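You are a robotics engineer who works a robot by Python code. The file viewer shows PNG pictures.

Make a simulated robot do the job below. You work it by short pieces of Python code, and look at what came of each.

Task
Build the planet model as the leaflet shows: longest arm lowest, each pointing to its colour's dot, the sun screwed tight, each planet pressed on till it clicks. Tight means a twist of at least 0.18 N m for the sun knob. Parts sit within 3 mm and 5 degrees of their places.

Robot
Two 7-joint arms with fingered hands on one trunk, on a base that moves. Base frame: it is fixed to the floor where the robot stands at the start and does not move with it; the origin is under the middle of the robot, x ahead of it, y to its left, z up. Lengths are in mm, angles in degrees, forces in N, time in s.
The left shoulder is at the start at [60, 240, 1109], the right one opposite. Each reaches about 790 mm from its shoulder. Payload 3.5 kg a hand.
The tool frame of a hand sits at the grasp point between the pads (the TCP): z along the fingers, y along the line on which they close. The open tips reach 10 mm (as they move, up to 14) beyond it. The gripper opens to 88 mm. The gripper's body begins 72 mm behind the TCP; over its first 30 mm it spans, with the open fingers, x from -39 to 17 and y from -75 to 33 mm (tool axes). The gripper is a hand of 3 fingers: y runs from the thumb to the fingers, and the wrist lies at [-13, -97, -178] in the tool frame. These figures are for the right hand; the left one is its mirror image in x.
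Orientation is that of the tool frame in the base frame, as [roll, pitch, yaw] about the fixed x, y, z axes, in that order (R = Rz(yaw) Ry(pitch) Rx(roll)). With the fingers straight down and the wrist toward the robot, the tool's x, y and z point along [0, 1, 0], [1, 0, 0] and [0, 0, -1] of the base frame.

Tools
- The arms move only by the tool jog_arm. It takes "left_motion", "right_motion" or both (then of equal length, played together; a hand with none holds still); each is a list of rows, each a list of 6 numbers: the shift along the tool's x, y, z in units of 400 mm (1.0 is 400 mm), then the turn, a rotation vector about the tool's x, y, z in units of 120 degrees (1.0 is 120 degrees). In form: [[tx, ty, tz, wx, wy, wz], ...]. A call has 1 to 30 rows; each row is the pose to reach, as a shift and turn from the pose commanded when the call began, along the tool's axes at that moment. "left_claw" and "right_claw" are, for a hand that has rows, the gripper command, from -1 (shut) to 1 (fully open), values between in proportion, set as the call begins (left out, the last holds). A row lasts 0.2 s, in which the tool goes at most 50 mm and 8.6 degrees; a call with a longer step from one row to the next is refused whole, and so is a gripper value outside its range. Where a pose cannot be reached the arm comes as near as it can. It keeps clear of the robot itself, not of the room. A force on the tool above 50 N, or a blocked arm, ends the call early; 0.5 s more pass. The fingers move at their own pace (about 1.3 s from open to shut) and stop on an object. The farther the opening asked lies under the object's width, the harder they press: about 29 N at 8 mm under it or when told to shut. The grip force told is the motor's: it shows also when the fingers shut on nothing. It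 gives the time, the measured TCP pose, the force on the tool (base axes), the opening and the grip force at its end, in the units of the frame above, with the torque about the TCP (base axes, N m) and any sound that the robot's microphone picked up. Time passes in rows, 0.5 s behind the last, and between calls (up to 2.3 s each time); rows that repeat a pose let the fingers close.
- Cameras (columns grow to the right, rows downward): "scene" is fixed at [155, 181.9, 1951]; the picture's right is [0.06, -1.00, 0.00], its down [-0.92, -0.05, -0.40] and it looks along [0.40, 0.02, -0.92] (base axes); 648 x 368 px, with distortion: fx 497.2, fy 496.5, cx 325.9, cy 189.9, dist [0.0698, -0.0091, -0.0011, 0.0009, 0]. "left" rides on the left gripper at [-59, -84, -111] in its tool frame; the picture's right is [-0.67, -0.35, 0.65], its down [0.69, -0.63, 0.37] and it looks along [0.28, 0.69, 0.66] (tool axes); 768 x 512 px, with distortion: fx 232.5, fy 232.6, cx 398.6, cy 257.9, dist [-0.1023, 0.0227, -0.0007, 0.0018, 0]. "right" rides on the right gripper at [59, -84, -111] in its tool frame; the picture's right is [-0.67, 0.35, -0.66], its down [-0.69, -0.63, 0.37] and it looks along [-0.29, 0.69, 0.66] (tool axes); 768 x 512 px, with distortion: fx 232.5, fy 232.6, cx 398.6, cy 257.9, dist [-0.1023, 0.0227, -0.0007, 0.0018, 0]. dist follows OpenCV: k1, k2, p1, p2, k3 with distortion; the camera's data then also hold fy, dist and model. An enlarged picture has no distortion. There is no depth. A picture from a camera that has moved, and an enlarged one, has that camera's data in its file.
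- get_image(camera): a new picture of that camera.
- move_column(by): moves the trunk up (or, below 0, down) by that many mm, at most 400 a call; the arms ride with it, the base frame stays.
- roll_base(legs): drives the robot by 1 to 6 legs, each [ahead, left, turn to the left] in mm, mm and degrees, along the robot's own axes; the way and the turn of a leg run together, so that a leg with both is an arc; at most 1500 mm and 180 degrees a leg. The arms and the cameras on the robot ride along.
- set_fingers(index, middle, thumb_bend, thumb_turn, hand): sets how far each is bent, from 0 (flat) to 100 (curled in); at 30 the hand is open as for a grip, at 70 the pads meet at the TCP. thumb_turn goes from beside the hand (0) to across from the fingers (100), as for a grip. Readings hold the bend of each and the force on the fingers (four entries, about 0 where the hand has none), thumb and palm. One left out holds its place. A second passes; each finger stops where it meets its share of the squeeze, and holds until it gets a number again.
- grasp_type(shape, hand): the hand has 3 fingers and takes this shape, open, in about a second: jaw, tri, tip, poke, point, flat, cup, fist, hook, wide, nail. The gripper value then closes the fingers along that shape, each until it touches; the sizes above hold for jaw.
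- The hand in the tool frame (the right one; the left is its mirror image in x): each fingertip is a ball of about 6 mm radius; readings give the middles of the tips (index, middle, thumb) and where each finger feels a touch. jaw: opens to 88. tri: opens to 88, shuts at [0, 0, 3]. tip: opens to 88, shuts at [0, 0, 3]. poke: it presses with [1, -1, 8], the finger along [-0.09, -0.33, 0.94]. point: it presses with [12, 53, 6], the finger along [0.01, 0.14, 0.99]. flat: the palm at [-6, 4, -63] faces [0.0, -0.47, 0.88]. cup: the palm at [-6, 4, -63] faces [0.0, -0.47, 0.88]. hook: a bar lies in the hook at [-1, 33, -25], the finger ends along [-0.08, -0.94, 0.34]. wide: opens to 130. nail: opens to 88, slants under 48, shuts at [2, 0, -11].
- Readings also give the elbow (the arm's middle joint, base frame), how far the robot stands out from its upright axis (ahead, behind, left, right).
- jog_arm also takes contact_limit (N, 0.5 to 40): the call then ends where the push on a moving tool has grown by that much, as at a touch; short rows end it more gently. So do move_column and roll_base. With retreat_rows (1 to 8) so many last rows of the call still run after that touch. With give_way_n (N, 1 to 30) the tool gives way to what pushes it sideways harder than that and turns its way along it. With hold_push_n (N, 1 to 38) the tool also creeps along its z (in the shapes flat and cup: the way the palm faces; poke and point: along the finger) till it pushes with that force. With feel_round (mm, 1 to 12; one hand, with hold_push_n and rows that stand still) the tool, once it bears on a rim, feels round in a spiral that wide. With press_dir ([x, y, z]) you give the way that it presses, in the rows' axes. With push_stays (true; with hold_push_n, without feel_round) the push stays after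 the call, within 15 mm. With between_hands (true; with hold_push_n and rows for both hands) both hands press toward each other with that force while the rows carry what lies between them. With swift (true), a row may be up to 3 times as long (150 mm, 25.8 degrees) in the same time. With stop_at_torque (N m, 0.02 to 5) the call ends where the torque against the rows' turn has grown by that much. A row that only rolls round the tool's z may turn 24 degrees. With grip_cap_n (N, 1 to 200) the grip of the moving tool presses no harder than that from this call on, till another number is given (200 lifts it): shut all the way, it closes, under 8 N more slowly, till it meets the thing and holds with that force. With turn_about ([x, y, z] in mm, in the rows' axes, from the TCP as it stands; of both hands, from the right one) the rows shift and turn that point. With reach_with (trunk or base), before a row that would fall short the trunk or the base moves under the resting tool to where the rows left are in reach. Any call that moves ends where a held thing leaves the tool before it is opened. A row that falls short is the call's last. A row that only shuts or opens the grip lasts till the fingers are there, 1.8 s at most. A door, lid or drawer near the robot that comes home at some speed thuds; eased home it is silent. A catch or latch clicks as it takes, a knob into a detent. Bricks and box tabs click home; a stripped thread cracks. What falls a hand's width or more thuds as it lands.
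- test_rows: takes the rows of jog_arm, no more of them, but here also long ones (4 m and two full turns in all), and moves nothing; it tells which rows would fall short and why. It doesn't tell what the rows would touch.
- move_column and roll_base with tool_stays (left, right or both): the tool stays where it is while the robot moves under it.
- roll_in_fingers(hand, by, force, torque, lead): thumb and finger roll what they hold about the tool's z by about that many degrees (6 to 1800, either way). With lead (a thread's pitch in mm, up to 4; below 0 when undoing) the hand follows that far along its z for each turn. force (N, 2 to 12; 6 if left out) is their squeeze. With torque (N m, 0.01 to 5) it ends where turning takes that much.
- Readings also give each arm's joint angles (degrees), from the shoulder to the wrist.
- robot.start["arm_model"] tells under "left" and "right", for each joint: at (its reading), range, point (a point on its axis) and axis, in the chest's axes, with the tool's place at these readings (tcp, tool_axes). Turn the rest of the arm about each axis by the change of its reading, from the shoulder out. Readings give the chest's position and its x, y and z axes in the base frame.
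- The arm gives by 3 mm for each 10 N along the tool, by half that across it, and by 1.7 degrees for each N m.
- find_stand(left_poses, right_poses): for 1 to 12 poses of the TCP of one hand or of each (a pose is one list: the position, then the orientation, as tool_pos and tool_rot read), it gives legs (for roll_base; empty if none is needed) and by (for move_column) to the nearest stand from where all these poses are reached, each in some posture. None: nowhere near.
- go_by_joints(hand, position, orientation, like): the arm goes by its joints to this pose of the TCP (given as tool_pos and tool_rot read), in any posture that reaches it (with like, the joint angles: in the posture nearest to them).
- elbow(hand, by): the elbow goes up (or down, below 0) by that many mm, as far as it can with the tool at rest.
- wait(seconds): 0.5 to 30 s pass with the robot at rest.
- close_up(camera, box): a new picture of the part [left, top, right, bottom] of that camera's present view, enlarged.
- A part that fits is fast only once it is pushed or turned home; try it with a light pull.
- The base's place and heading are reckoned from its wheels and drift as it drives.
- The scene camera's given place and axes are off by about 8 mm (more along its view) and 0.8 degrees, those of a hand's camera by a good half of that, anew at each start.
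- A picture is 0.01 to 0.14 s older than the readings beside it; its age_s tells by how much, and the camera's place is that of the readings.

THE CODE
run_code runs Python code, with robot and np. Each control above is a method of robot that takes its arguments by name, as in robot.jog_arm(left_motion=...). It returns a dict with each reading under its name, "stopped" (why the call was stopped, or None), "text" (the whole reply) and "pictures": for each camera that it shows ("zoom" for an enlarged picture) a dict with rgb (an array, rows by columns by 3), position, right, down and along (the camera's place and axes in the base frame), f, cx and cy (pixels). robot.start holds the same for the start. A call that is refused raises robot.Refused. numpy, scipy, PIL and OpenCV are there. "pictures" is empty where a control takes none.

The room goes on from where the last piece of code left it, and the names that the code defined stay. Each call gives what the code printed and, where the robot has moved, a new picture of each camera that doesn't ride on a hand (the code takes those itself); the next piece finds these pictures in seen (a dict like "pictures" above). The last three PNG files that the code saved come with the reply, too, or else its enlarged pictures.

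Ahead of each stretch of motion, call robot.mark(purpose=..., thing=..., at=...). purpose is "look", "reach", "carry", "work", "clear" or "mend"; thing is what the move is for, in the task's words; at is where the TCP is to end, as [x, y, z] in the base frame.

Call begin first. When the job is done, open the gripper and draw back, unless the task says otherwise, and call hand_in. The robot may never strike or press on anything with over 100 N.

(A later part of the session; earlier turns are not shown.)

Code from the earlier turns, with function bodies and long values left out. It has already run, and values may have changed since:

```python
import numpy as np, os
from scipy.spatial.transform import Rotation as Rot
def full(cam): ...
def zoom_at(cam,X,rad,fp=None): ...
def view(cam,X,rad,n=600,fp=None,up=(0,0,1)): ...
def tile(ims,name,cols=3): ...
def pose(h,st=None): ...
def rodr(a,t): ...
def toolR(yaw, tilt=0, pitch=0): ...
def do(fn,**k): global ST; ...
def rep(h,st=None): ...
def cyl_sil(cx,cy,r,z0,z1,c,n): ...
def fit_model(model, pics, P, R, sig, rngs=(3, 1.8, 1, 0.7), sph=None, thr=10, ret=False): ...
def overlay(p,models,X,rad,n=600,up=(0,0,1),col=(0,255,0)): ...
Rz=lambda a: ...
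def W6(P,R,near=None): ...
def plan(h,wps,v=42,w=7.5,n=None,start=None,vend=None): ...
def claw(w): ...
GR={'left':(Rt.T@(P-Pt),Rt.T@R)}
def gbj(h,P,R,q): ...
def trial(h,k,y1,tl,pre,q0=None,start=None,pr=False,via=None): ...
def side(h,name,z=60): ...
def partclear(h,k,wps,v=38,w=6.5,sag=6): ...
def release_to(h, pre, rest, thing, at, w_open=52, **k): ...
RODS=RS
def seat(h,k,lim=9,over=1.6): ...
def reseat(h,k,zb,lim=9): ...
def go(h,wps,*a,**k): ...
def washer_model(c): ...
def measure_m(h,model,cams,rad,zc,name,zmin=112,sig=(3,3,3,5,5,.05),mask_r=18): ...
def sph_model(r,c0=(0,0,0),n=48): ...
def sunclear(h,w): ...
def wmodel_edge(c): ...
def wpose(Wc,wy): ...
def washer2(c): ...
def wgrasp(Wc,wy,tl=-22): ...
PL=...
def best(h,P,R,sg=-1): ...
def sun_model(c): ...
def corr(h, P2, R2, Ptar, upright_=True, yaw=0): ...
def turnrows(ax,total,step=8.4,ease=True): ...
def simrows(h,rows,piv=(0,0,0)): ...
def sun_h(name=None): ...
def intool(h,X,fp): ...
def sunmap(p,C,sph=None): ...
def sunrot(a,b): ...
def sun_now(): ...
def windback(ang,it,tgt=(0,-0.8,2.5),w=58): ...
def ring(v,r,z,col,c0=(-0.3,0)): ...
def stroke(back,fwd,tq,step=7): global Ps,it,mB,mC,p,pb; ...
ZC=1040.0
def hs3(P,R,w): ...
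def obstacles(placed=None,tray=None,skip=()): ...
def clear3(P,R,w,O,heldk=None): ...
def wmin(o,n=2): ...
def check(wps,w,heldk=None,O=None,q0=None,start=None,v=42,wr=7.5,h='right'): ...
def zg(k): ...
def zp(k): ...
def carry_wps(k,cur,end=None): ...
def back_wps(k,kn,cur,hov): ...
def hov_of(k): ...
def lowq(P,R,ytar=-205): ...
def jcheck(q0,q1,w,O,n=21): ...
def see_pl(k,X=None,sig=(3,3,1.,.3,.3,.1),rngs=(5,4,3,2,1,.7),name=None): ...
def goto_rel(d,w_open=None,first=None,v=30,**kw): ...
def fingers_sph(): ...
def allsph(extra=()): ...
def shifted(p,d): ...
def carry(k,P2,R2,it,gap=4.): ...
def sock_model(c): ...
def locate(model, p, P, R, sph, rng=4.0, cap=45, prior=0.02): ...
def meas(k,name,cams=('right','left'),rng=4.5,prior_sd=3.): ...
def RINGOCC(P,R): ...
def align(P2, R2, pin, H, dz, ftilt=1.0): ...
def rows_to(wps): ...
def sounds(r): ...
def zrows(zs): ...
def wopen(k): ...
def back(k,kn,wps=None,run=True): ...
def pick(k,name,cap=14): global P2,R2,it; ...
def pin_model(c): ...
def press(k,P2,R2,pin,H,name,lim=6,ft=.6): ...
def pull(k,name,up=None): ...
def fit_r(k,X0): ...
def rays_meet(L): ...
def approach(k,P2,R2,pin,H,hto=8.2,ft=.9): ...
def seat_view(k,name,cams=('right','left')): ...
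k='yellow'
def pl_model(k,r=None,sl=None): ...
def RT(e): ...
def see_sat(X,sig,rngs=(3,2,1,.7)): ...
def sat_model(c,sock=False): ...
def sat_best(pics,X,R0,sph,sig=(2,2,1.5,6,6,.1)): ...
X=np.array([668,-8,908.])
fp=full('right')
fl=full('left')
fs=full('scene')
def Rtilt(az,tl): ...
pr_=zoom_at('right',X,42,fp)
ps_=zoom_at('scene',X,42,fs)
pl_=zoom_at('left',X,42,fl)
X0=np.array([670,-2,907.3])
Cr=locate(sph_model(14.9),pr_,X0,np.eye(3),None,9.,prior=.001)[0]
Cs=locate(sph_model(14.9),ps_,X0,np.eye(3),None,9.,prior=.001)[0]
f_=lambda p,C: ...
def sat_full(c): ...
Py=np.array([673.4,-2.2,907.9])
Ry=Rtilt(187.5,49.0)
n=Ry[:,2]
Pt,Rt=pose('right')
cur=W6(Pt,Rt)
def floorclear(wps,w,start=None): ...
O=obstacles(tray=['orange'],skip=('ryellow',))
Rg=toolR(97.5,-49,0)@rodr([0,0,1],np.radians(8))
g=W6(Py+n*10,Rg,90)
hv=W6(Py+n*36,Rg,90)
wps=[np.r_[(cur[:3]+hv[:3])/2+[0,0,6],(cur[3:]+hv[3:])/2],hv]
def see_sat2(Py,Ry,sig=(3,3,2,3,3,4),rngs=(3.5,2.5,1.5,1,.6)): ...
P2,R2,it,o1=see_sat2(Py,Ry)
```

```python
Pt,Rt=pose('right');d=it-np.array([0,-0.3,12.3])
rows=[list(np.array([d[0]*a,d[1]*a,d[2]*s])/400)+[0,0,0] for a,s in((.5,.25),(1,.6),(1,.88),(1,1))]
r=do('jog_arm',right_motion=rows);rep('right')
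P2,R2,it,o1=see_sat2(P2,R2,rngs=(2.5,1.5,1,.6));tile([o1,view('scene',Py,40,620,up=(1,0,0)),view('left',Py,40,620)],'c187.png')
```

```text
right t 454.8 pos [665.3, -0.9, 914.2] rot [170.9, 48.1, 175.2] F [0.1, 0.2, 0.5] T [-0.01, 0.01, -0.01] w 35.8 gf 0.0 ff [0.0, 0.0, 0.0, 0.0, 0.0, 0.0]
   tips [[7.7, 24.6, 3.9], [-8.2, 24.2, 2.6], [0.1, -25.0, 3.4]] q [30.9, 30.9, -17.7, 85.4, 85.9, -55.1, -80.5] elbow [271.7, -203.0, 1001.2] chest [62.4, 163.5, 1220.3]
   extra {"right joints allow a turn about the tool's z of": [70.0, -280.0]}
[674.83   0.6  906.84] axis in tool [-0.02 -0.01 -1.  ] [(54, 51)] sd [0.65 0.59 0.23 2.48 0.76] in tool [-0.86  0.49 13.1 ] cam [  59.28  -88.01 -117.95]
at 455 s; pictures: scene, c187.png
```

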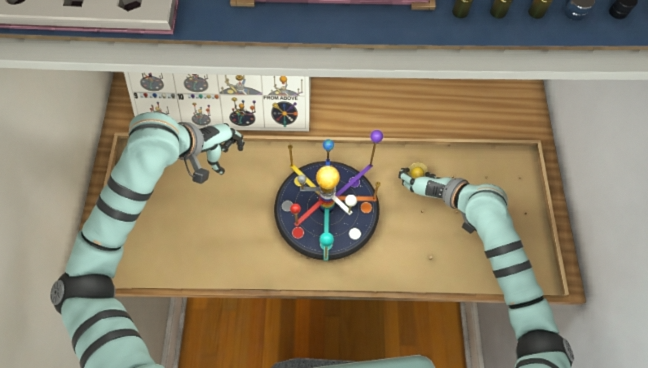

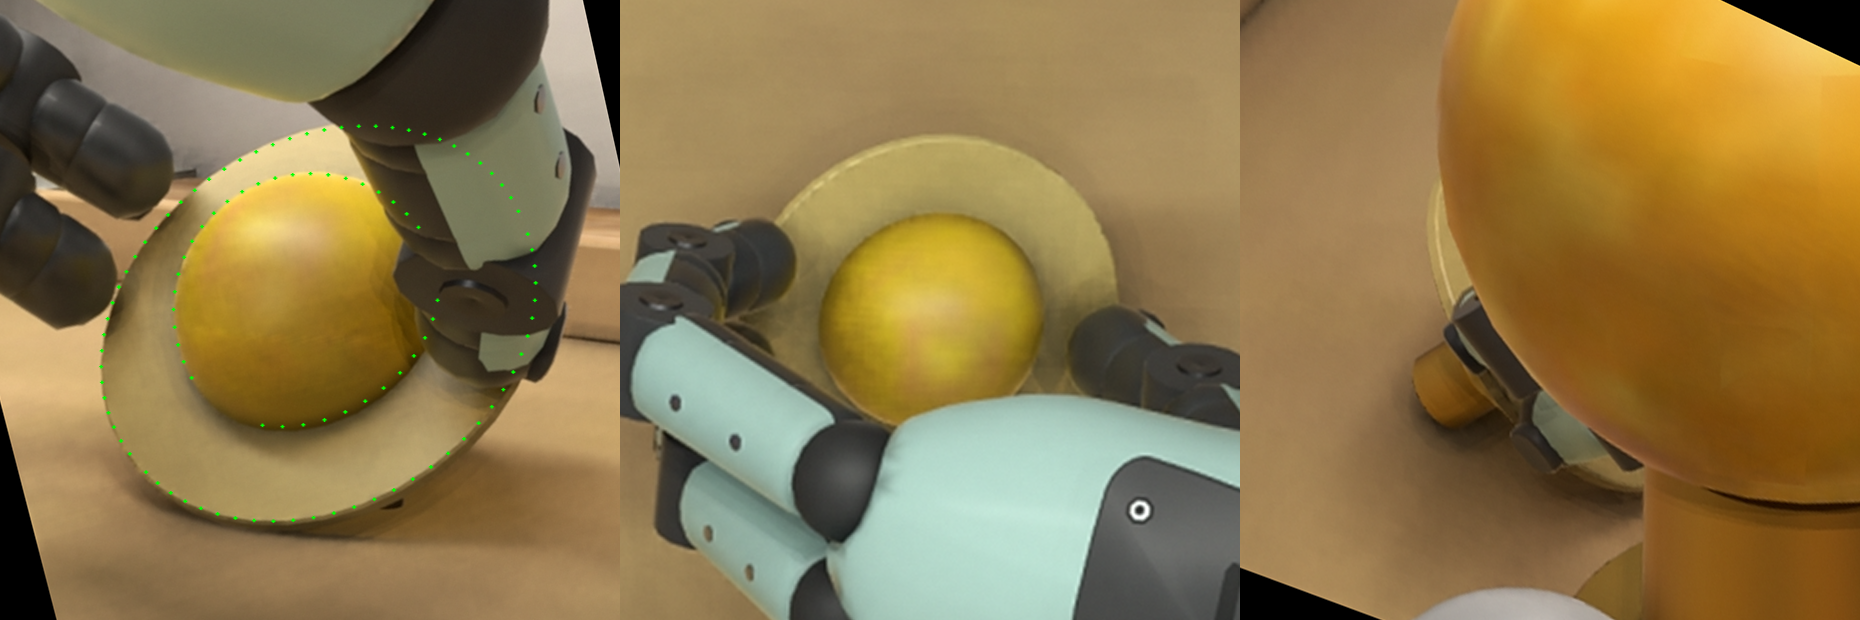

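```python
d=np.array([-0.7,0.7,3.7])
r=do('jog_arm',right_motion=[list(d/400)+[0,0,0]]*2);rep('right')
P2,R2,it,o1=see_sat2(P2,R2,rngs=(2.5,1.5,1,.6))
if it[2]<11.2:
    r=do('jog_arm',right_motion=[[0.]*6]*6,right_claw=-1,grip_cap_n=8);rep('right')
    P2,R2,it,o2=see_sat2(P2,R2,rngs=(2.5,1.5,1,.6));tile([o1,o2,view('scene',Py,40,620,up=(1,0,0))],'c188.png')
else: tile([o1],'c188.png')
```

```text
right t 455.3 pos [667.2, 0.2, 914.5] rot [170.9, 48.1, 175.2] F [-0.8, -0.7, 1.0] T [-0.03, 0.01, 0.0] w 36.1 gf 0.1 ff [0.2, 0.0, 0.0, 0.0, 0.7, 0.1]
   tips [[7.7, 24.6, 3.9], [-8.2, 24.2, 2.6], [0.1, -25.0, 3.4]] q [31.4, 30.5, -17.8, 84.4, 85.9, -54.9, -81.1] elbow [274.2, -201.9, 997.0] chest [62.3, 163.5, 1220.3]
   extra {'right_touch': [None, None, [-0.1, -25.9, 9.0]], "right joints allow a turn about the tool's z of": [70.0, -280.0]}
[675.71   0.67 907.74] axis in tool [-0.02 -0.02 -1.  ] [(53, 46)] sd [0.62 0.56 0.2  2.48 0.81] in tool [-0.93 -0.26 11.24] cam [  59.53  -88.18 -117.34]
at 455 s; pictures: scene, c188.png
```

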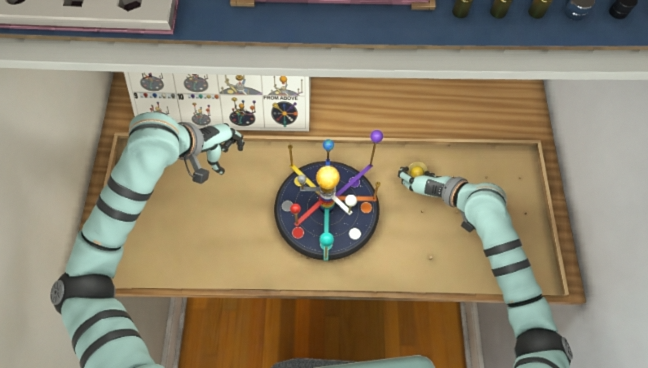

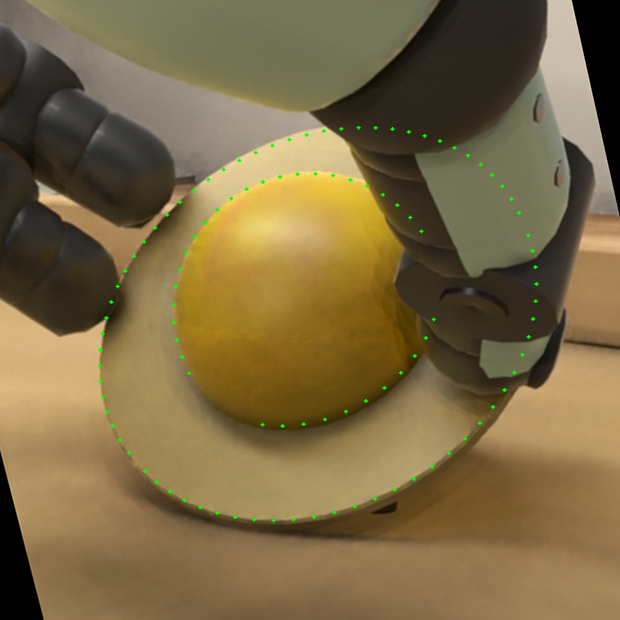

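```python
r=do('jog_arm',right_motion=[[0.]*6]*6,right_claw=-1,grip_cap_n=8);rep('right')
P2,R2,it,o2=see_sat2(P2,R2,rngs=(2.5,1.5,1,.6));tile([o2,view('scene',Py,40,620,up=(1,0,0))],'c189.png')
```

```text
right t 456.8 pos [667.2, 0.4, 914.6] rot [170.9, 48.1, 175.2] F [-0.1, 0.1, 0.6] T [0.02, -0.01, -0.01] w 27.6 gf 5.3 ff [2.4, 1.4, 0.0, 0.0, 3.5, 0.0]
   tips [[6.5, 19.0, 3.1], [-8.0, 19.0, 2.4], [0.5, -19.0, 2.2]] q [31.4, 30.5, -17.8, 84.4, 85.9, -54.9, -81.1] elbow [274.2, -201.9, 997.0] chest [62.3, 163.5, 1220.3]
   extra {'left_mean force': [0.03, -0.19, -0.03], 'right_mean force': [-0.38, -0.16, 0.69], 'right_touch': [[4.4, 14.8, 4.2], [-5.1, 15.5, 4.5], [1.7, -20.2, 8.6]], "right joints allow a turn about the tool's z of": [70.0, -280.0]}
[675.48  -0.21 907.41] axis in tool [-0.03 -0.04 -1.  ] [(12, 8)] sd [1.97 1.75 0.94 2.61 2.85] in tool [-0.6  -1.35 11.18] cam [  59.6   -88.19 -117.27]
at 457 s; pictures: scene, c189.png
```

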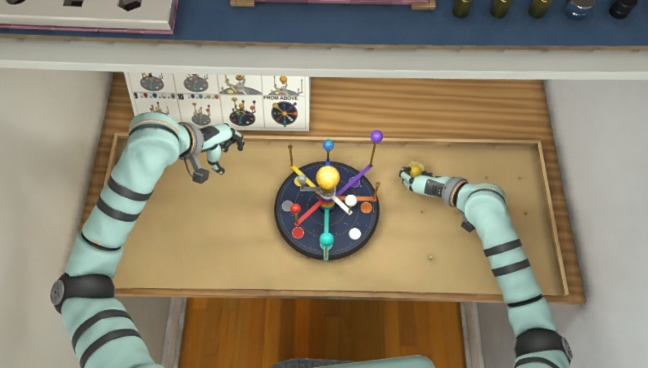

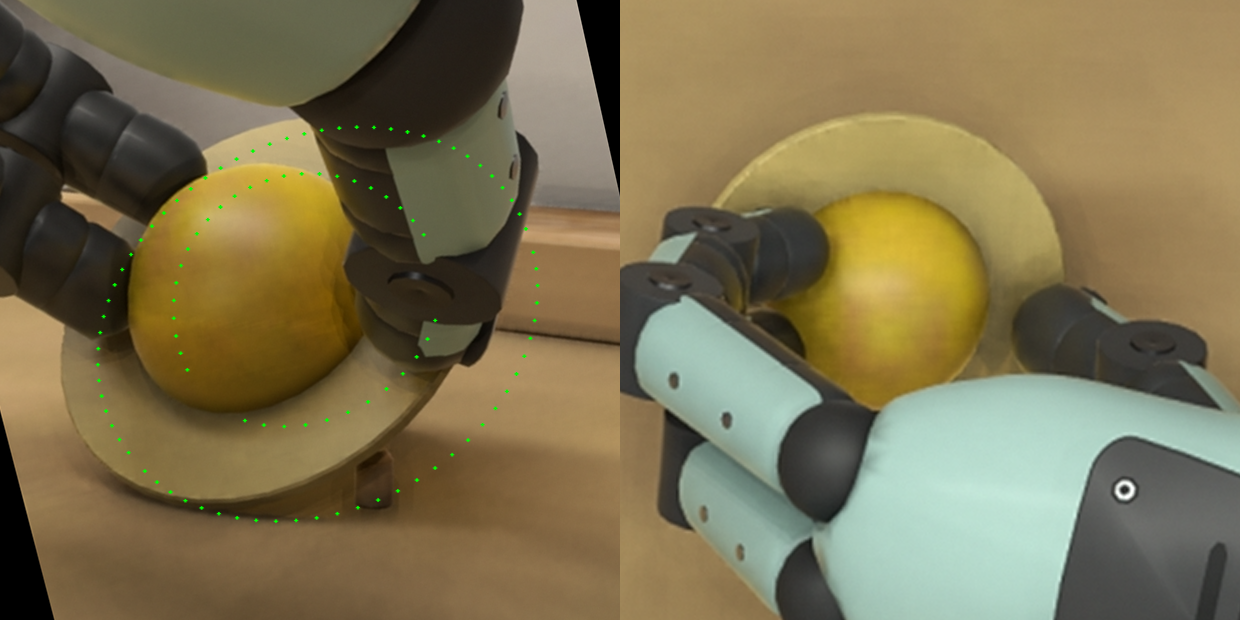

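```python
r=do('jog_arm',right_motion=[[0,0,-1.5/400,0,0,0],[0,0,-5/400,0,0,0],[0,0,-6/400,0,0,0]],right_claw=claw(34));rep('right')
def find_sat(Pg,Rg_):
    fp=full('right');p=zoom_at('right',Pg,38,fp);best=None;sp=fingers_sph();Pt,Rt=pose('right')
    for dy in(0,3,6):
        for az in(-10,0,10):
            o=fit_model(sat_full,[p],Pg+Rt@[0,dy,0],Rz(az)@Rg_,[3,3,.7,4,4,6],rngs=(3,2,1.2,.6),sph=sp)
            if best is None or o[2][0][1]>best[2][0][1]: best=o
    P2,R2,info,sd=best;it=intool('right',P2,fp);n=R2[:,2]
    print(P2,'az',np.degrees(np.arctan2(n[1],n[0]))%360,'tilt',np.degrees(np.arccos(n[2])),'axis in tool',(Rt.T@n).round(3),info,'in tool',it)
    return P2,R2,it,overlay(p,[(sat_full,P2,R2)],P2,34,620)
P2,R2,it,o1=find_sat(np.array([675.5,0.5,907.6]),Ry);tile([o1,view('scene',Py,40,620,up=(1,0,0))],'c190.png')
```

```text
right t 457.9 pos [663.6, 1.3, 917.8] rot [170.9, 48.1, 175.2] F [-0.9, 0.7, 0.3] T [0.01, 0.03, 0.0] w 31.8 gf 0.0 ff [0.1, 0.0, 0.0, 0.0, 0.0, 0.0]
   tips [[6.8, 22.0, 2.8], [-8.5, 22.2, 2.6], [-0.2, -23.4, 2.9]] q [30.9, 31.0, -17.8, 86.0, 85.5, -55.1, -79.8] elbow [275.1, -207.6, 1002.3] chest [62.4, 163.6, 1220.3]
   extra {"right joints allow a turn about the tool's z of": [70.0, -280.0]}
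[674.82   4.71 907.77] az 186.28785019648873 tilt 48.086699126156006 axis in tool [-0.01  0.01 -1.  ] [(63, 60)] in tool [ 0.31  4.25 15.37]
at 458 s; pictures: scene, c190.png
```

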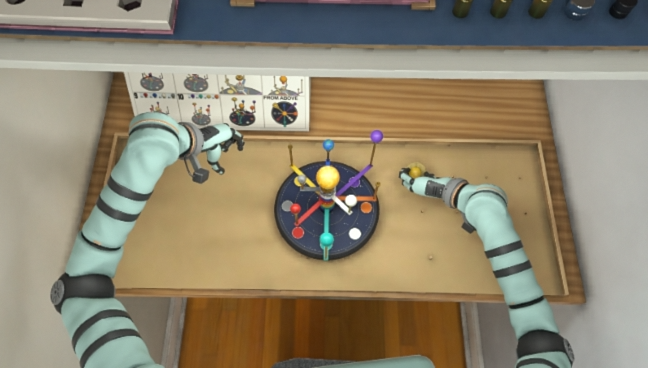

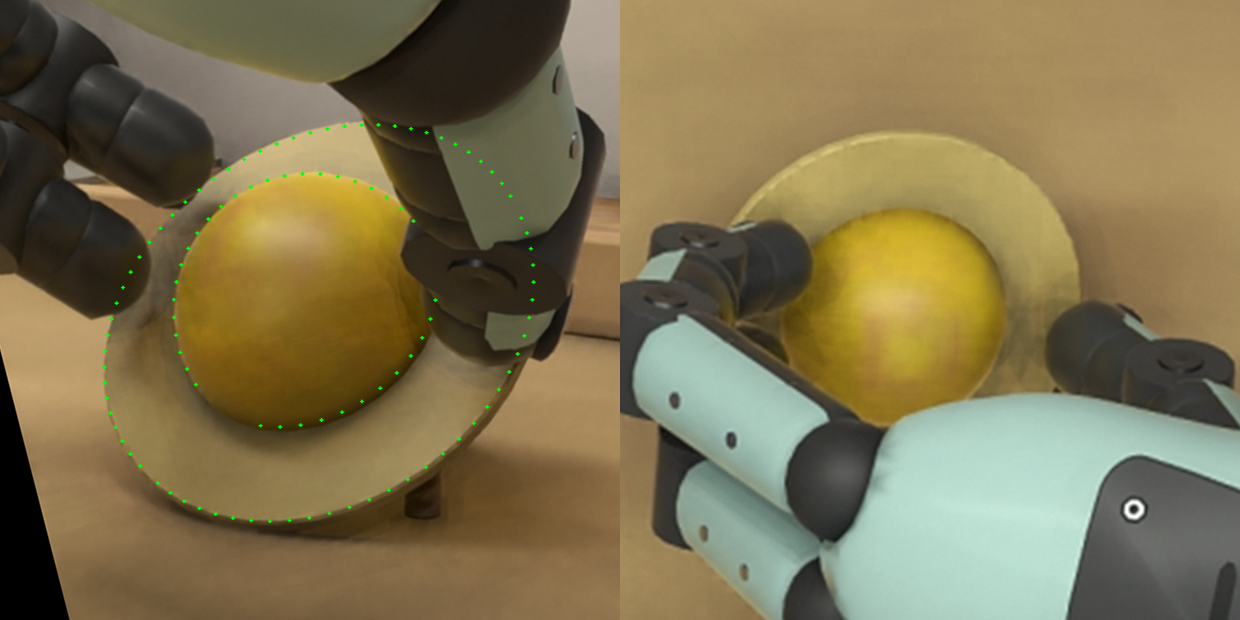

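```python
d=it-np.array([0,-0.6,11.7])
r=do('jog_arm',right_motion=[list(d*[1,1,.3]/400)+[0,0,0],list(d/400)+[0,0,0]]);rep('right')
P2,R2,it,o1=see_sat2(P2,R2,sig=(2,2,1,3,3,4),rngs=(2.5,1.5,1,.6))
tile([o1,view('scene',Py,40,620,up=(1,0,0))],'c191.png')
```

```text
right t 458.7 pos [665.3, 5.4, 916.2] rot [170.9, 48.1, 175.1] F [-1.0, -0.3, 0.2] T [0.04, 0.02, 0.01] w 32.9 gf 0.0 ff [0.0, 0.2, 0.1, 0.0, 0.0, 0.0]
   tips [[6.6, 23.9, 3.2], [-8.3, 22.9, 4.2], [0.1, -24.0, 2.2]] q [31.3, 30.4, -18.1, 85.3, 85.0, -54.8, -79.9] elbow [271.5, -204.6, 999.6] chest [62.4, 163.6, 1220.3]
   extra {"right joints allow a turn about the tool's z of": [70.0, -280.0]}
[674.68   3.3  907.  ] axis in tool [-0.02 -0.01 -1.  ] [(69, 56)] sd [0.54 0.48 0.19 2.46 0.7 ] in tool [-0.14 -0.67 12.47] cam [  59.83  -90.6  -116.56]
at 459 s; pictures: scene, c191.png
```

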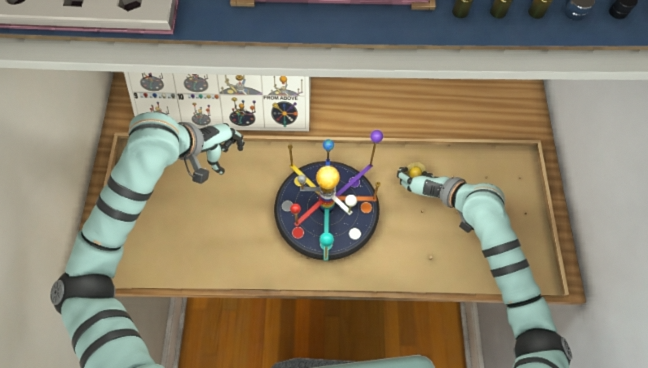

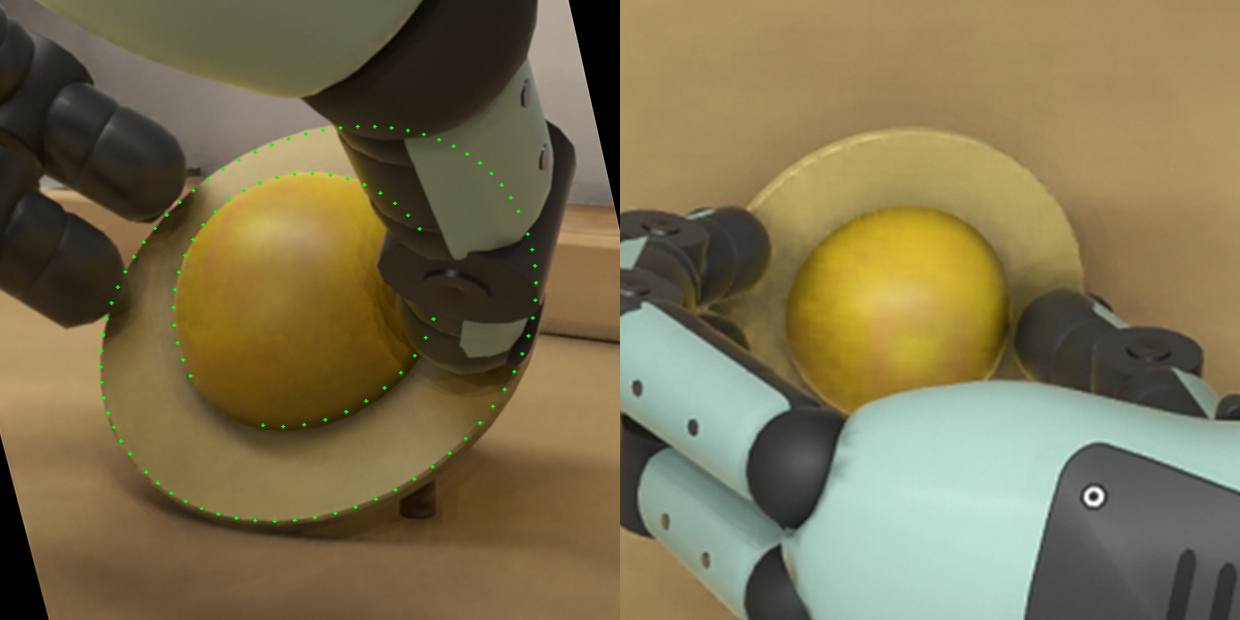

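```python
r=do('jog_arm',right_motion=[[0,0,z/400,0,0,0] for z in(0,0.3,0.7,0.9,0.9,0.9,0.9)],right_claw=-1,grip_cap_n=6);rep('right')
P2,R2,it,o1=find_sat(P2-pose('right')[1]@[0,3,0],R2)
tile([o1,view('scene',Py,40,620,up=(1,0,0))],'c192.png')
```

```text
right t 460.4 pos [666.7, 5.4, 914.8] rot [170.9, 48.1, 175.1] F [-0.9, 0.2, 0.6] T [0.0, -0.01, -0.02] w 22.1 gf 2.7 ff [2.1, 0.1, 0.1, 0.1, 2.0, 0.0]
   tips [[8.0, 13.3, 3.0], [-8.5, 18.6, 3.2], [-1.0, -18.3, 1.3]] q [31.5, 30.3, -18.1, 84.9, 85.1, -54.7, -80.2] elbow [274.1, -203.3, 998.7] chest [62.4, 163.6, 1220.3]
   extra {'left_mean force': [-0.12, 0.07, -0.17], 'right_mean force': [-0.03, -0.26, 0.23], 'right_touch': [[5.5, 8.9, 5.4], None, [-0.4, -14.3, 3.7]], "right joints allow a turn about the tool's z of": [70.0, -280.0]}
[676.33   4.87 906.99] az 187.57438269185468 tilt 45.82847989822867 axis in tool [-0.05  0.   -1.  ] [(50, 45)] in tool [-0.78  0.76 12.54]
at 460 s; pictures: scene, c192.png
```

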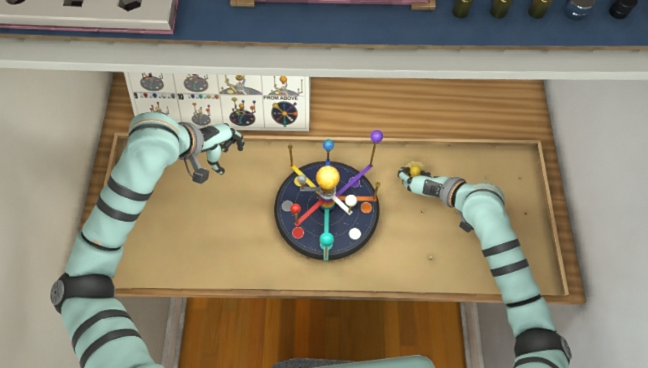

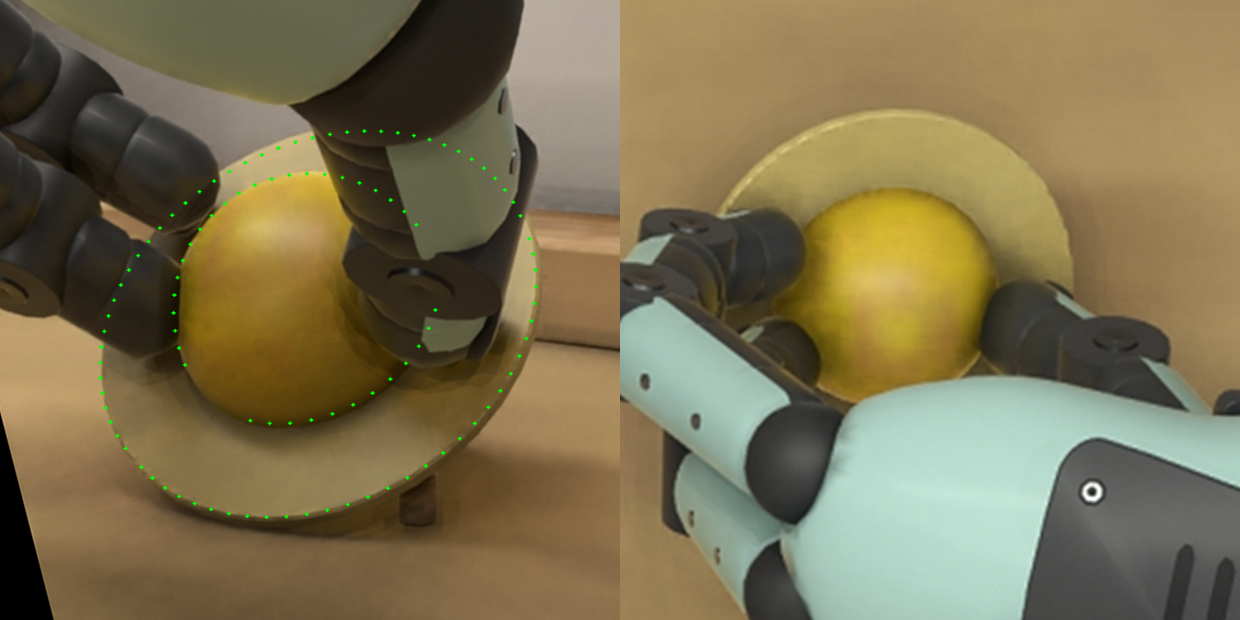

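```python
r=do('wait',seconds=1.0);rep('right')
P2,R2,it,o1=find_sat(P2-pose('right')[1]@[0,3,0],R2)
tile([o1,view('scene',Py,40,620,up=(1,0,0))],'c193.png')
```

```text
right t 461.4 pos [666.8, 5.4, 914.8] rot [170.9, 48.1, 175.2] F [0.5, -0.1, 0.5] T [-0.01, 0.0, 0.0] w 21.4 gf 3.2 ff [2.0, 0.0, 0.0, 0.0, 2.1, 0.0]
   tips [[8.0, 13.3, 3.0], [-8.4, 17.7, 2.4], [-1.2, -18.0, 2.2]] q [31.5, 30.3, -18.1, 84.9, 85.1, -54.7, -80.2] elbow [274.1, -203.3, 998.7] chest [62.4, 163.6, 1220.3]
   extra {'left_mean force': [-0.17, 0.11, -0.12], 'right_mean force': [-0.03, 0.37, -0.19], 'right_touch': [[6.0, 9.2, 4.3], None, [-1.1, -13.0, 4.2]]}
[676.64   5.06 907.08] az 187.32770481829886 tilt 45.720160731845745 axis in tool [-0.05  0.01 -1.  ] [(50, 45)] in tool [-1.1   0.71 12.76]
at 461 s; pictures: scene, c193.png
```

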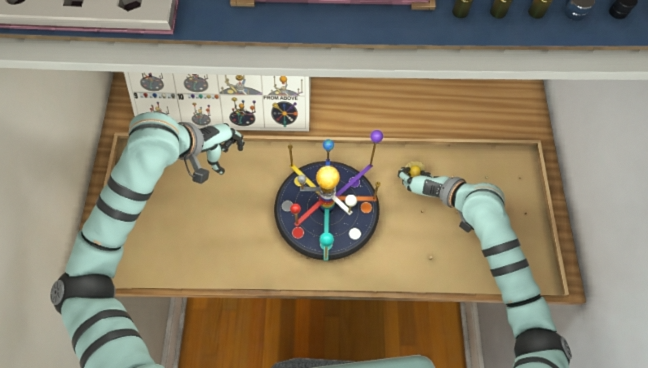

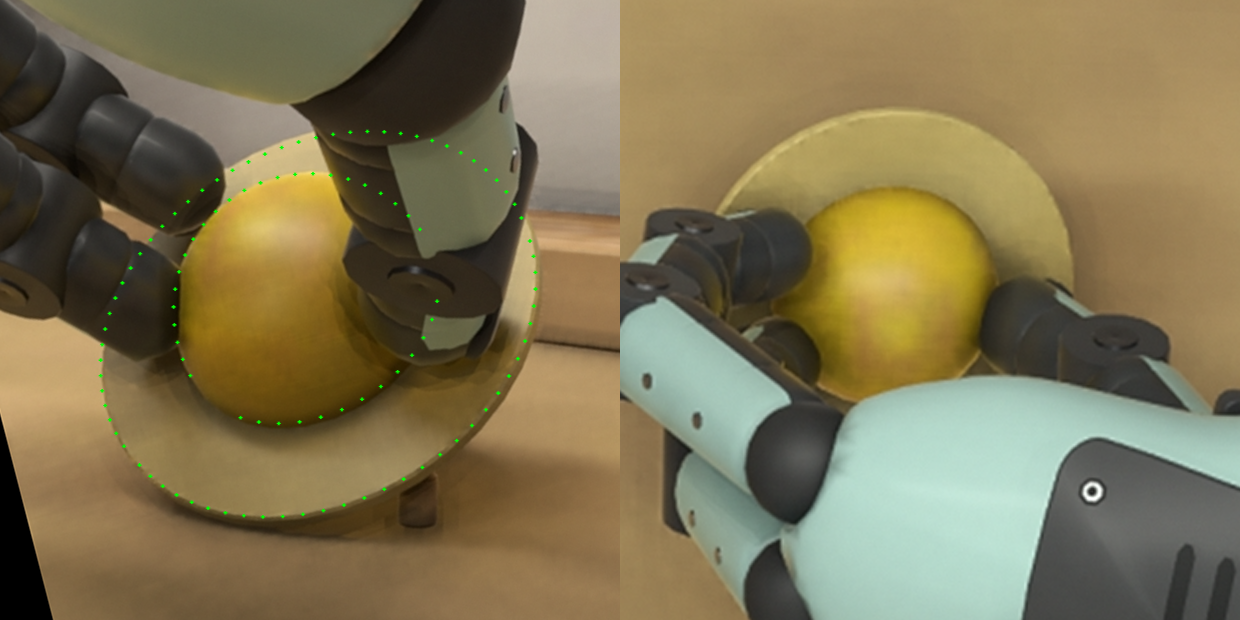

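```python
r=do('jog_arm',right_motion=[[0.]*6]*3,right_claw=claw(65));rep('right')
P2,R2,it,o1=find_sat(P2-pose('right')[1]@[0,3,0],R2)
Pt,Rt=pose('right');d=it-np.array([0,-0.6,-3.5]);Pn=Pt+Rt@d
X,rr_=hs3(Pn,Rt,65);c=X[:,2]-rr_-888.5;print('floor clearances',np.sort(c)[:6].round(1),np.argsort(c)[:6],'camera z',full('right')['position'][2]+(Rt@d)[2]-888.5)
q,ep,dd=check([W6(Pn,Rt,90)],65,None,obstacles(tray=['orange']));print(dd)
tile([o1,view('scene',Py,50,620,up=(1,0,0))],'c194.png')
```

```text
right t 463.2 pos [666.8, 5.4, 914.9] rot [170.9, 48.1, 175.2] F [0.3, 1.0, 0.0] T [-0.02, 0.04, -0.03] w 66.0 gf 0.0 ff [0.0, 0.0, 0.0, 0.0, 0.1, 0.1]
   tips [[8.0, 37.8, 4.2], [-7.8, 39.0, 3.8], [-0.1, -38.9, 3.4]] q [31.5, 30.3, -18.1, 84.9, 85.1, -54.7, -80.2] elbow [274.1, -203.3, 998.7] chest [62.4, 163.6, 1220.3]
   extra {'left_mean force': [0.05, -0.11, -0.06], 'right_mean force': [-0.02, -0.07, -0.04], "right joints allow a turn about the tool's z of": [70.0, -280.0]}
[676.68   3.89 906.99] az 189.70797287628488 tilt 47.925335420513136 axis in tool [-0.02 -0.03 -1.  ] [(71, 68)] in tool [-1.19 -0.47 12.81]
floor clearances [ 3.8  6.4  6.5  9.1  9.1 11.7] [18 19  0 20  1 21] camera z 40.01400264388951
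{'n': 2, 'arm': 33, 'jm': 51, 'hand': 193, 'J6': 53, 'body': 245, 'obs': [('rpurple', 43), ('torange', 51), ('rorange', 62)], 'E': [285, -191, 1001], 'q': [34, 28, -18, 79, 86, -54, -85]}
at 463 s; pictures: scene, c194.png
```

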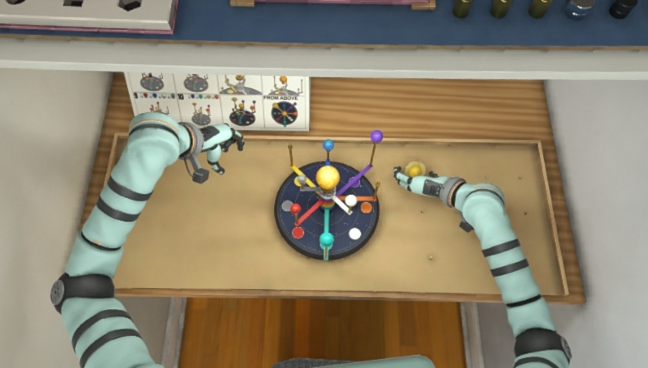

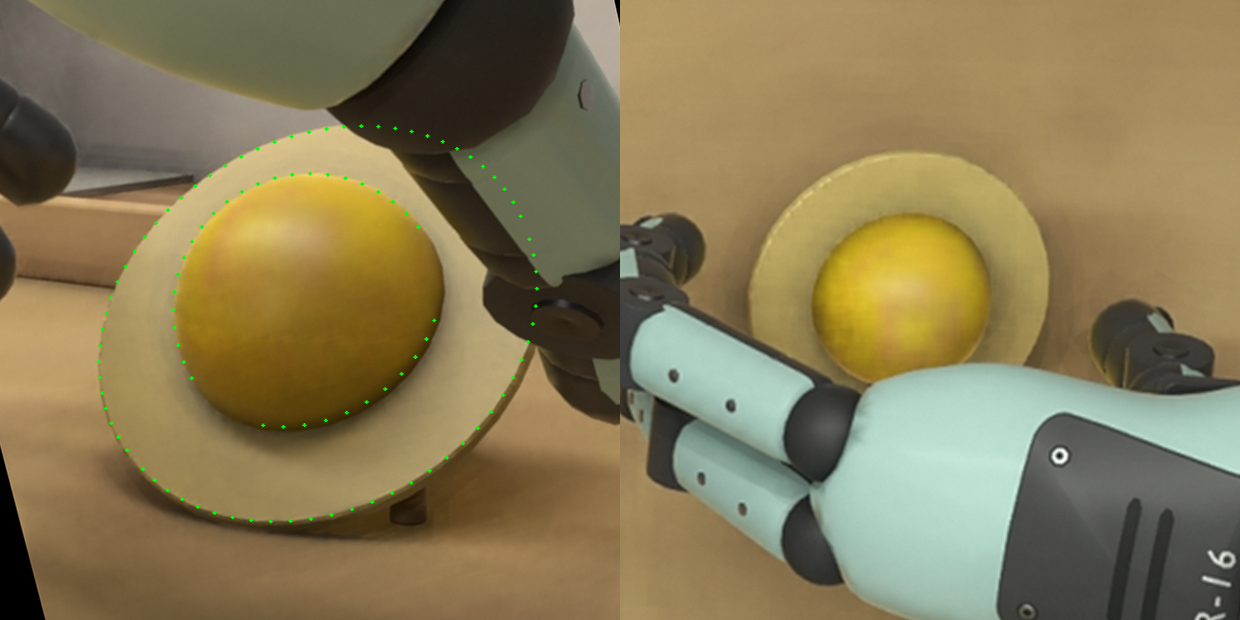

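```python
robot.mark(purpose='mend',thing='yellow planet: grip its ring deep between the pads',at=[float(x) for x in Pn])
rows=[list(np.array([d[0]*a,d[1]*a,d[2]*s])/400)+[0,0,0] for a,s in((.6,.25),(1,.6),(1,.87),(1,1))]
r=do('jog_arm',right_motion=rows,contact_limit=3);rep('right')
P2,R2,it,o1=see_sat2(P2,R2,sig=(2,2,1,3,3,4),rngs=(2.5,1.5,1,.6))
tile([o1,view('scene',Py,50,620,up=(1,0,0))],'c195.png')
```

```text
right t 464.4 pos [680.4, 7.0, 904.5] rot [170.9, 48.1, 175.1] F [-0.4, 0.3, -0.2] T [0.01, -0.02, 0.01] w 66.1 gf 0.0 ff [0.1, 0.0, 0.0, 0.1, 0.1, 0.0]
   tips [[8.0, 37.8, 4.2], [-7.8, 39.0, 3.8], [-0.1, -38.9, 3.4]] q [33.4, 28.7, -18.2, 79.7, 86.5, -53.8, -84.4] elbow [283.9, -193.7, 1001.5] chest [62.5, 163.6, 1220.3]
   extra {"right joints allow a turn about the tool's z of": [70.0, -280.0]}
[676.54   4.44 906.04] axis in tool [-0.03 -0.04 -1.  ] [(64, 58)] sd [0.47 0.43 0.16 2.45 0.66] in tool [-0.21  0.12 -3.59] cam [  60.69  -90.27 -117.5 ]
at 464 s; pictures: scene, c195.png
```

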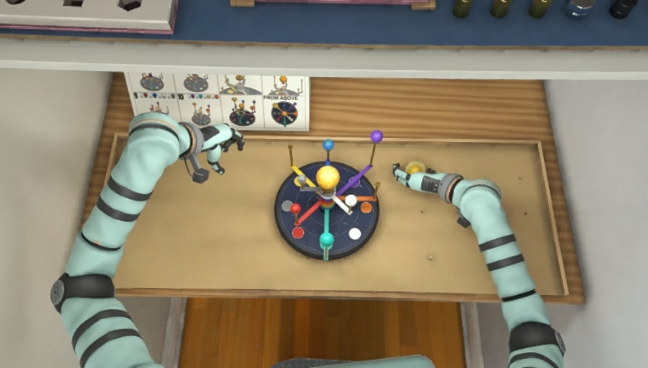

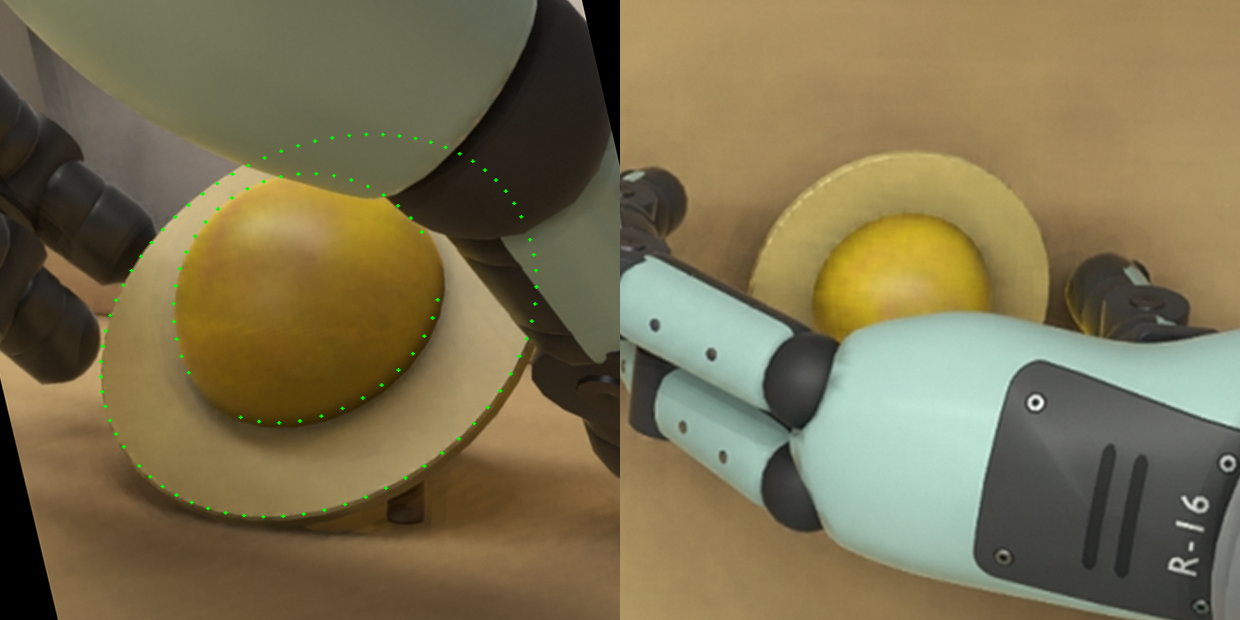

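```python
r=do('jog_arm',right_motion=[[0,-1.0/400,0,0,0,0]]*7,right_claw=-1,grip_cap_n=8);rep('right')
P2,R2,it,o1=find_sat(P2-pose('right')[1]@[0,3,0],R2)
tile([o1,view('scene',Py,50,620,up=(1,0,0))],'c196.png')
```

```text
right t 466.2 pos [679.6, 5.8, 904.4] rot [170.9, 48.1, 175.1] F [0.7, -1.2, 0.4] T [0.0, -0.01, -0.02] w 35.3 gf 5.7 ff [0.3, 1.0, 0.0, 0.0, 1.4, 0.0]
   tips [[7.7, 25.0, 3.1], [-7.8, 16.9, 3.7], [0.1, -28.1, 1.2]] q [33.4, 28.8, -18.2, 79.7, 86.6, -53.8, -84.4] elbow [284.0, -192.0, 1001.7] chest [62.5, 163.6, 1220.3]
   extra {'left_mean force': [0.02, 0.05, 0.04], 'right_mean force': [-0.15, -0.21, 0.06], 'right_touch': [[6.7, 25.1, -8.5], [-6.2, 24.8, -7.1], [-0.9, -25.1, -6.7]], "right joints allow a turn about the tool's z of": [70.0, -280.0]}
[677.5    8.16 907.73] az 190.3347413640411 tilt 50.6597124515779 axis in tool [ 0.03 -0.05 -1.  ] [(55, 46)] in tool [ 0.23  4.11 -4.39]
at 466 s; pictures: scene, c196.png
```

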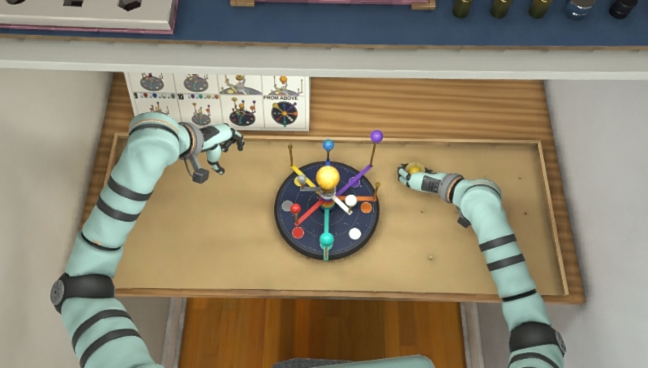

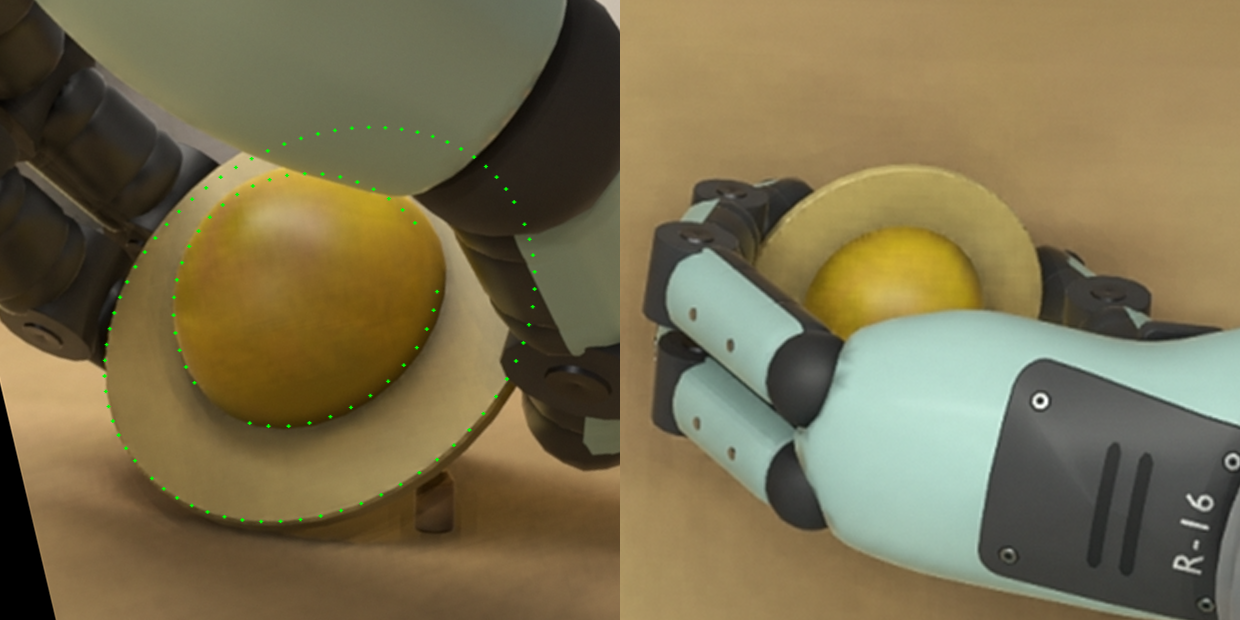

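```python
r=do('wait',seconds=0.8);rep('right')
P2,R2,it,o1=find_sat(P2-pose('right')[1]@[0,3,0],R2)
tile([o1,view('scene',Py,50,620,up=(1,0,0)),view('left',Py,50,620)],'c197.png')
```

```text
right t 467.0 pos [679.6, 5.8, 904.4] rot [170.9, 48.1, 175.2] F [0.0, -0.2, -0.3] T [-0.01, 0.0, 0.0] w 30.1 gf 6.5 ff [3.6, 2.6, 0.1, 0.0, 5.9, 0.0]
   tips [[6.1, 21.9, 2.5], [-8.2, 14.7, 3.0], [0.0, -23.0, 2.2]] q [33.4, 28.8, -18.2, 79.7, 86.6, -53.8, -84.4] elbow [284.0, -192.0, 1001.7] chest [62.5, 163.6, 1220.3]
   extra {'left_mean force': [-0.16, -0.4, 0.07], 'right_mean force': [-0.06, -0.09, -0.01], 'right_touch': [[6.6, 25.0, -10.0], [-5.2, 25.6, -9.8], [0.0, -24.9, -13.3]]}
[679.65  12.93 908.9 ] az 181.41727201061232 tilt 50.859786810086156 axis in tool [ 0.04  0.07 -1.  ] [(42, 38)] in tool [-1.93  8.69 -2.99]
at 467 s; pictures: scene, c197.png
```

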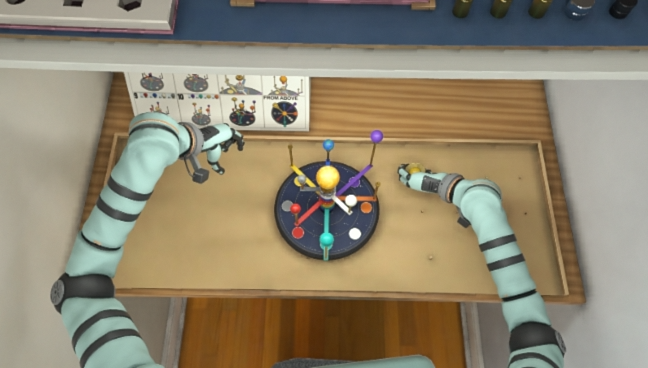

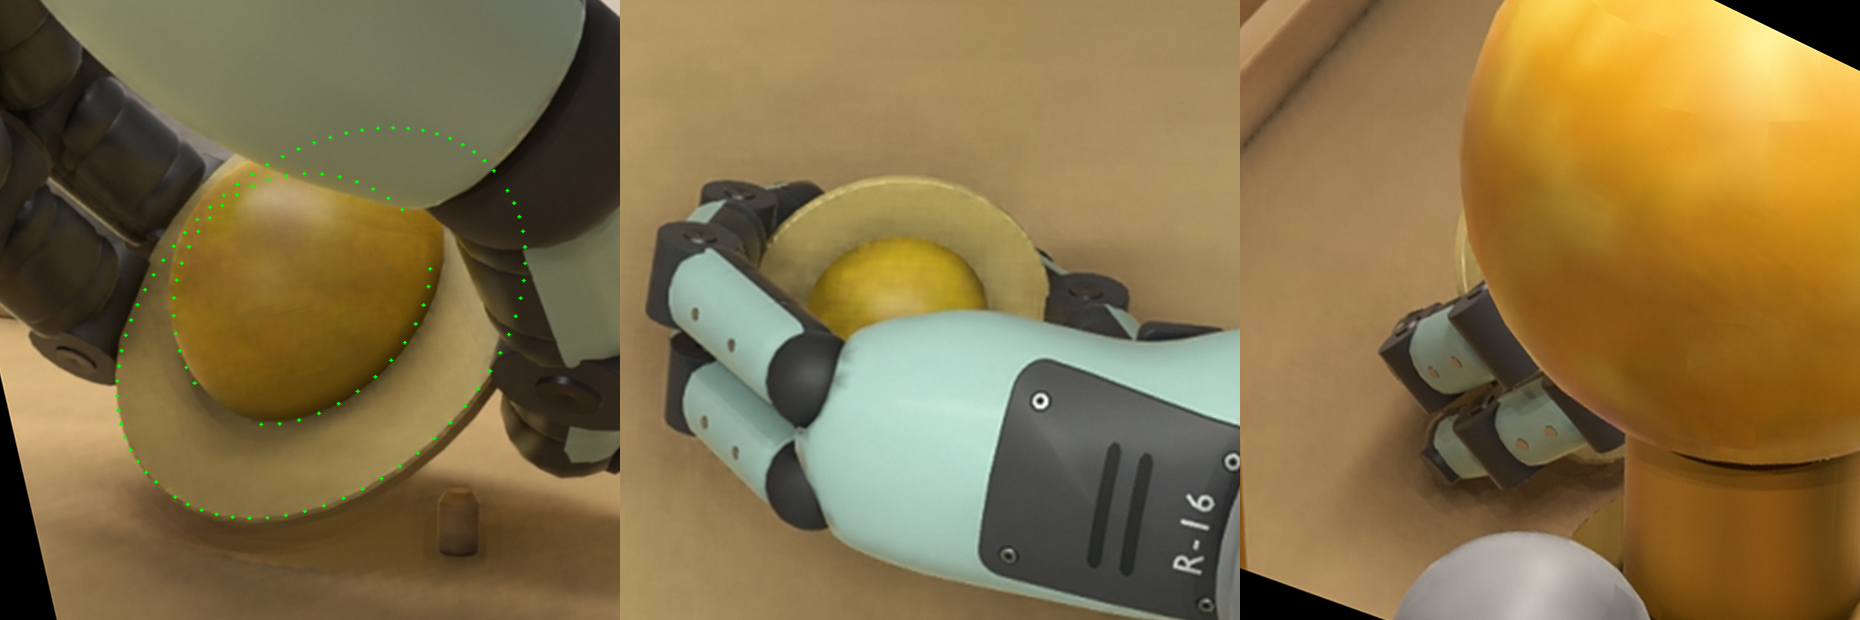

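```python
def held_sat(guess=None,cams=('right',)):
    Pt,Rt=pose('right');t,Rg_=guess or GR['right'];X=Pt+Rt@t;fp=full('right');pics=[zoom_at(c,X,36,fp if c=='right' else None) for c in cams]
    best=None;sp=fingers_sph()
    for a,b in((0,0),(4,0),(-4,0),(0,4),(0,-4)):
        o=fit_model(sat_full,pics,X,Rt@Rot.from_rotvec(np.radians([a,b,0])).as_matrix()@Rg_,[2,2,2,5,5,5],rngs=(3,2,1.2,.6),sph=sp)
        if best is None or sum(i[1] for i in o[2])>sum(i[1] for i in best[2]): best=o
    P2,R2,info,sd=best;it=intool('right',P2,fp);print('in tool',it,'axis in tool',(Rt.T@R2[:,2]).round(3),info,sd[:3]);GR['right']=(it,Rt.T@R2)
    return P2,R2,it,[overlay(p,[(sat_full,P2,R2)],P2,34,620) for p in pics]
P2,R2,it,o1=held_sat((np.array([-0.3,1.2,-11.6]),rodr([1,0,0],np.radians(180+4))))
Pt,Rt=pose('right');cur=W6(Pt,Rt,90)
mid=np.r_[700,15,950,60,0,0]
wps=[cur+[0,0,14,0,3,0],np.r_[690,10,938,72,-20,-3],mid];q,ep,d=check(wps,40,None,obstacles(tray=['orange']),v=25);print(d,floorclear(wps,40))
robot.mark(purpose='carry',thing='yellow planet',at=[float(RODS[k][0]),float(RODS[k][1]),1052.])
r=go('right',wps,v=25);rep('right')
P2,R2,it,o2=held_sat();tile(o1+o2+[view('left',P2,45,620)],'c198.png')
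```

```text
in tool [  0.64   1.91 -11.74] axis in tool [ 0.08  0.12 -0.99] [(48, 41)] [0.89 0.91 0.3 ]
{'n': 10, 'arm': 35, 'jm': 49, 'hand': 192, 'J6': 54, 'body': 248, 'obs': [('rpurple', 40), ('torange', 50), ('ppurple', 63)], 'E': [386, -148, 1105], 'q': [62, 27, -27, 52, 94, -84, -19]} 16.16578653275917
right t 469.3 pos [700.1, 16.6, 950.8] rot [179.9, 0.3, 150.2] F [0.2, -0.3, -0.8] T [-0.01, 0.06, 0.02] w 29.5 gf 8.1 ff [4.9, 3.2, 0.0, 0.0, 7.8, 0.0]
   tips [[6.1, 21.9, 2.5], [-8.2, 14.7, 3.0], [0.1, -21.5, 1.8]] q [61.0, 28.6, -27.9, 54.3, 95.1, -83.7, -18.3] elbow [384.0, -155.1, 1106.3] chest [63.2, 163.8, 1220.3]
   extra {'right_touch': [[6.6, 24.5, -8.8], [-4.2, 25.7, -10.9], [0.4, -24.2, -14.7]], "right joints allow a turn about the tool's z of": [140.0, -20.0]}
in tool [  1.04   1.74 -12.48] axis in tool [ 0.11  0.11 -0.99] [(52, 47)] [0.72 0.58 0.95]
at 469 s; pictures: scene, c198.png
```

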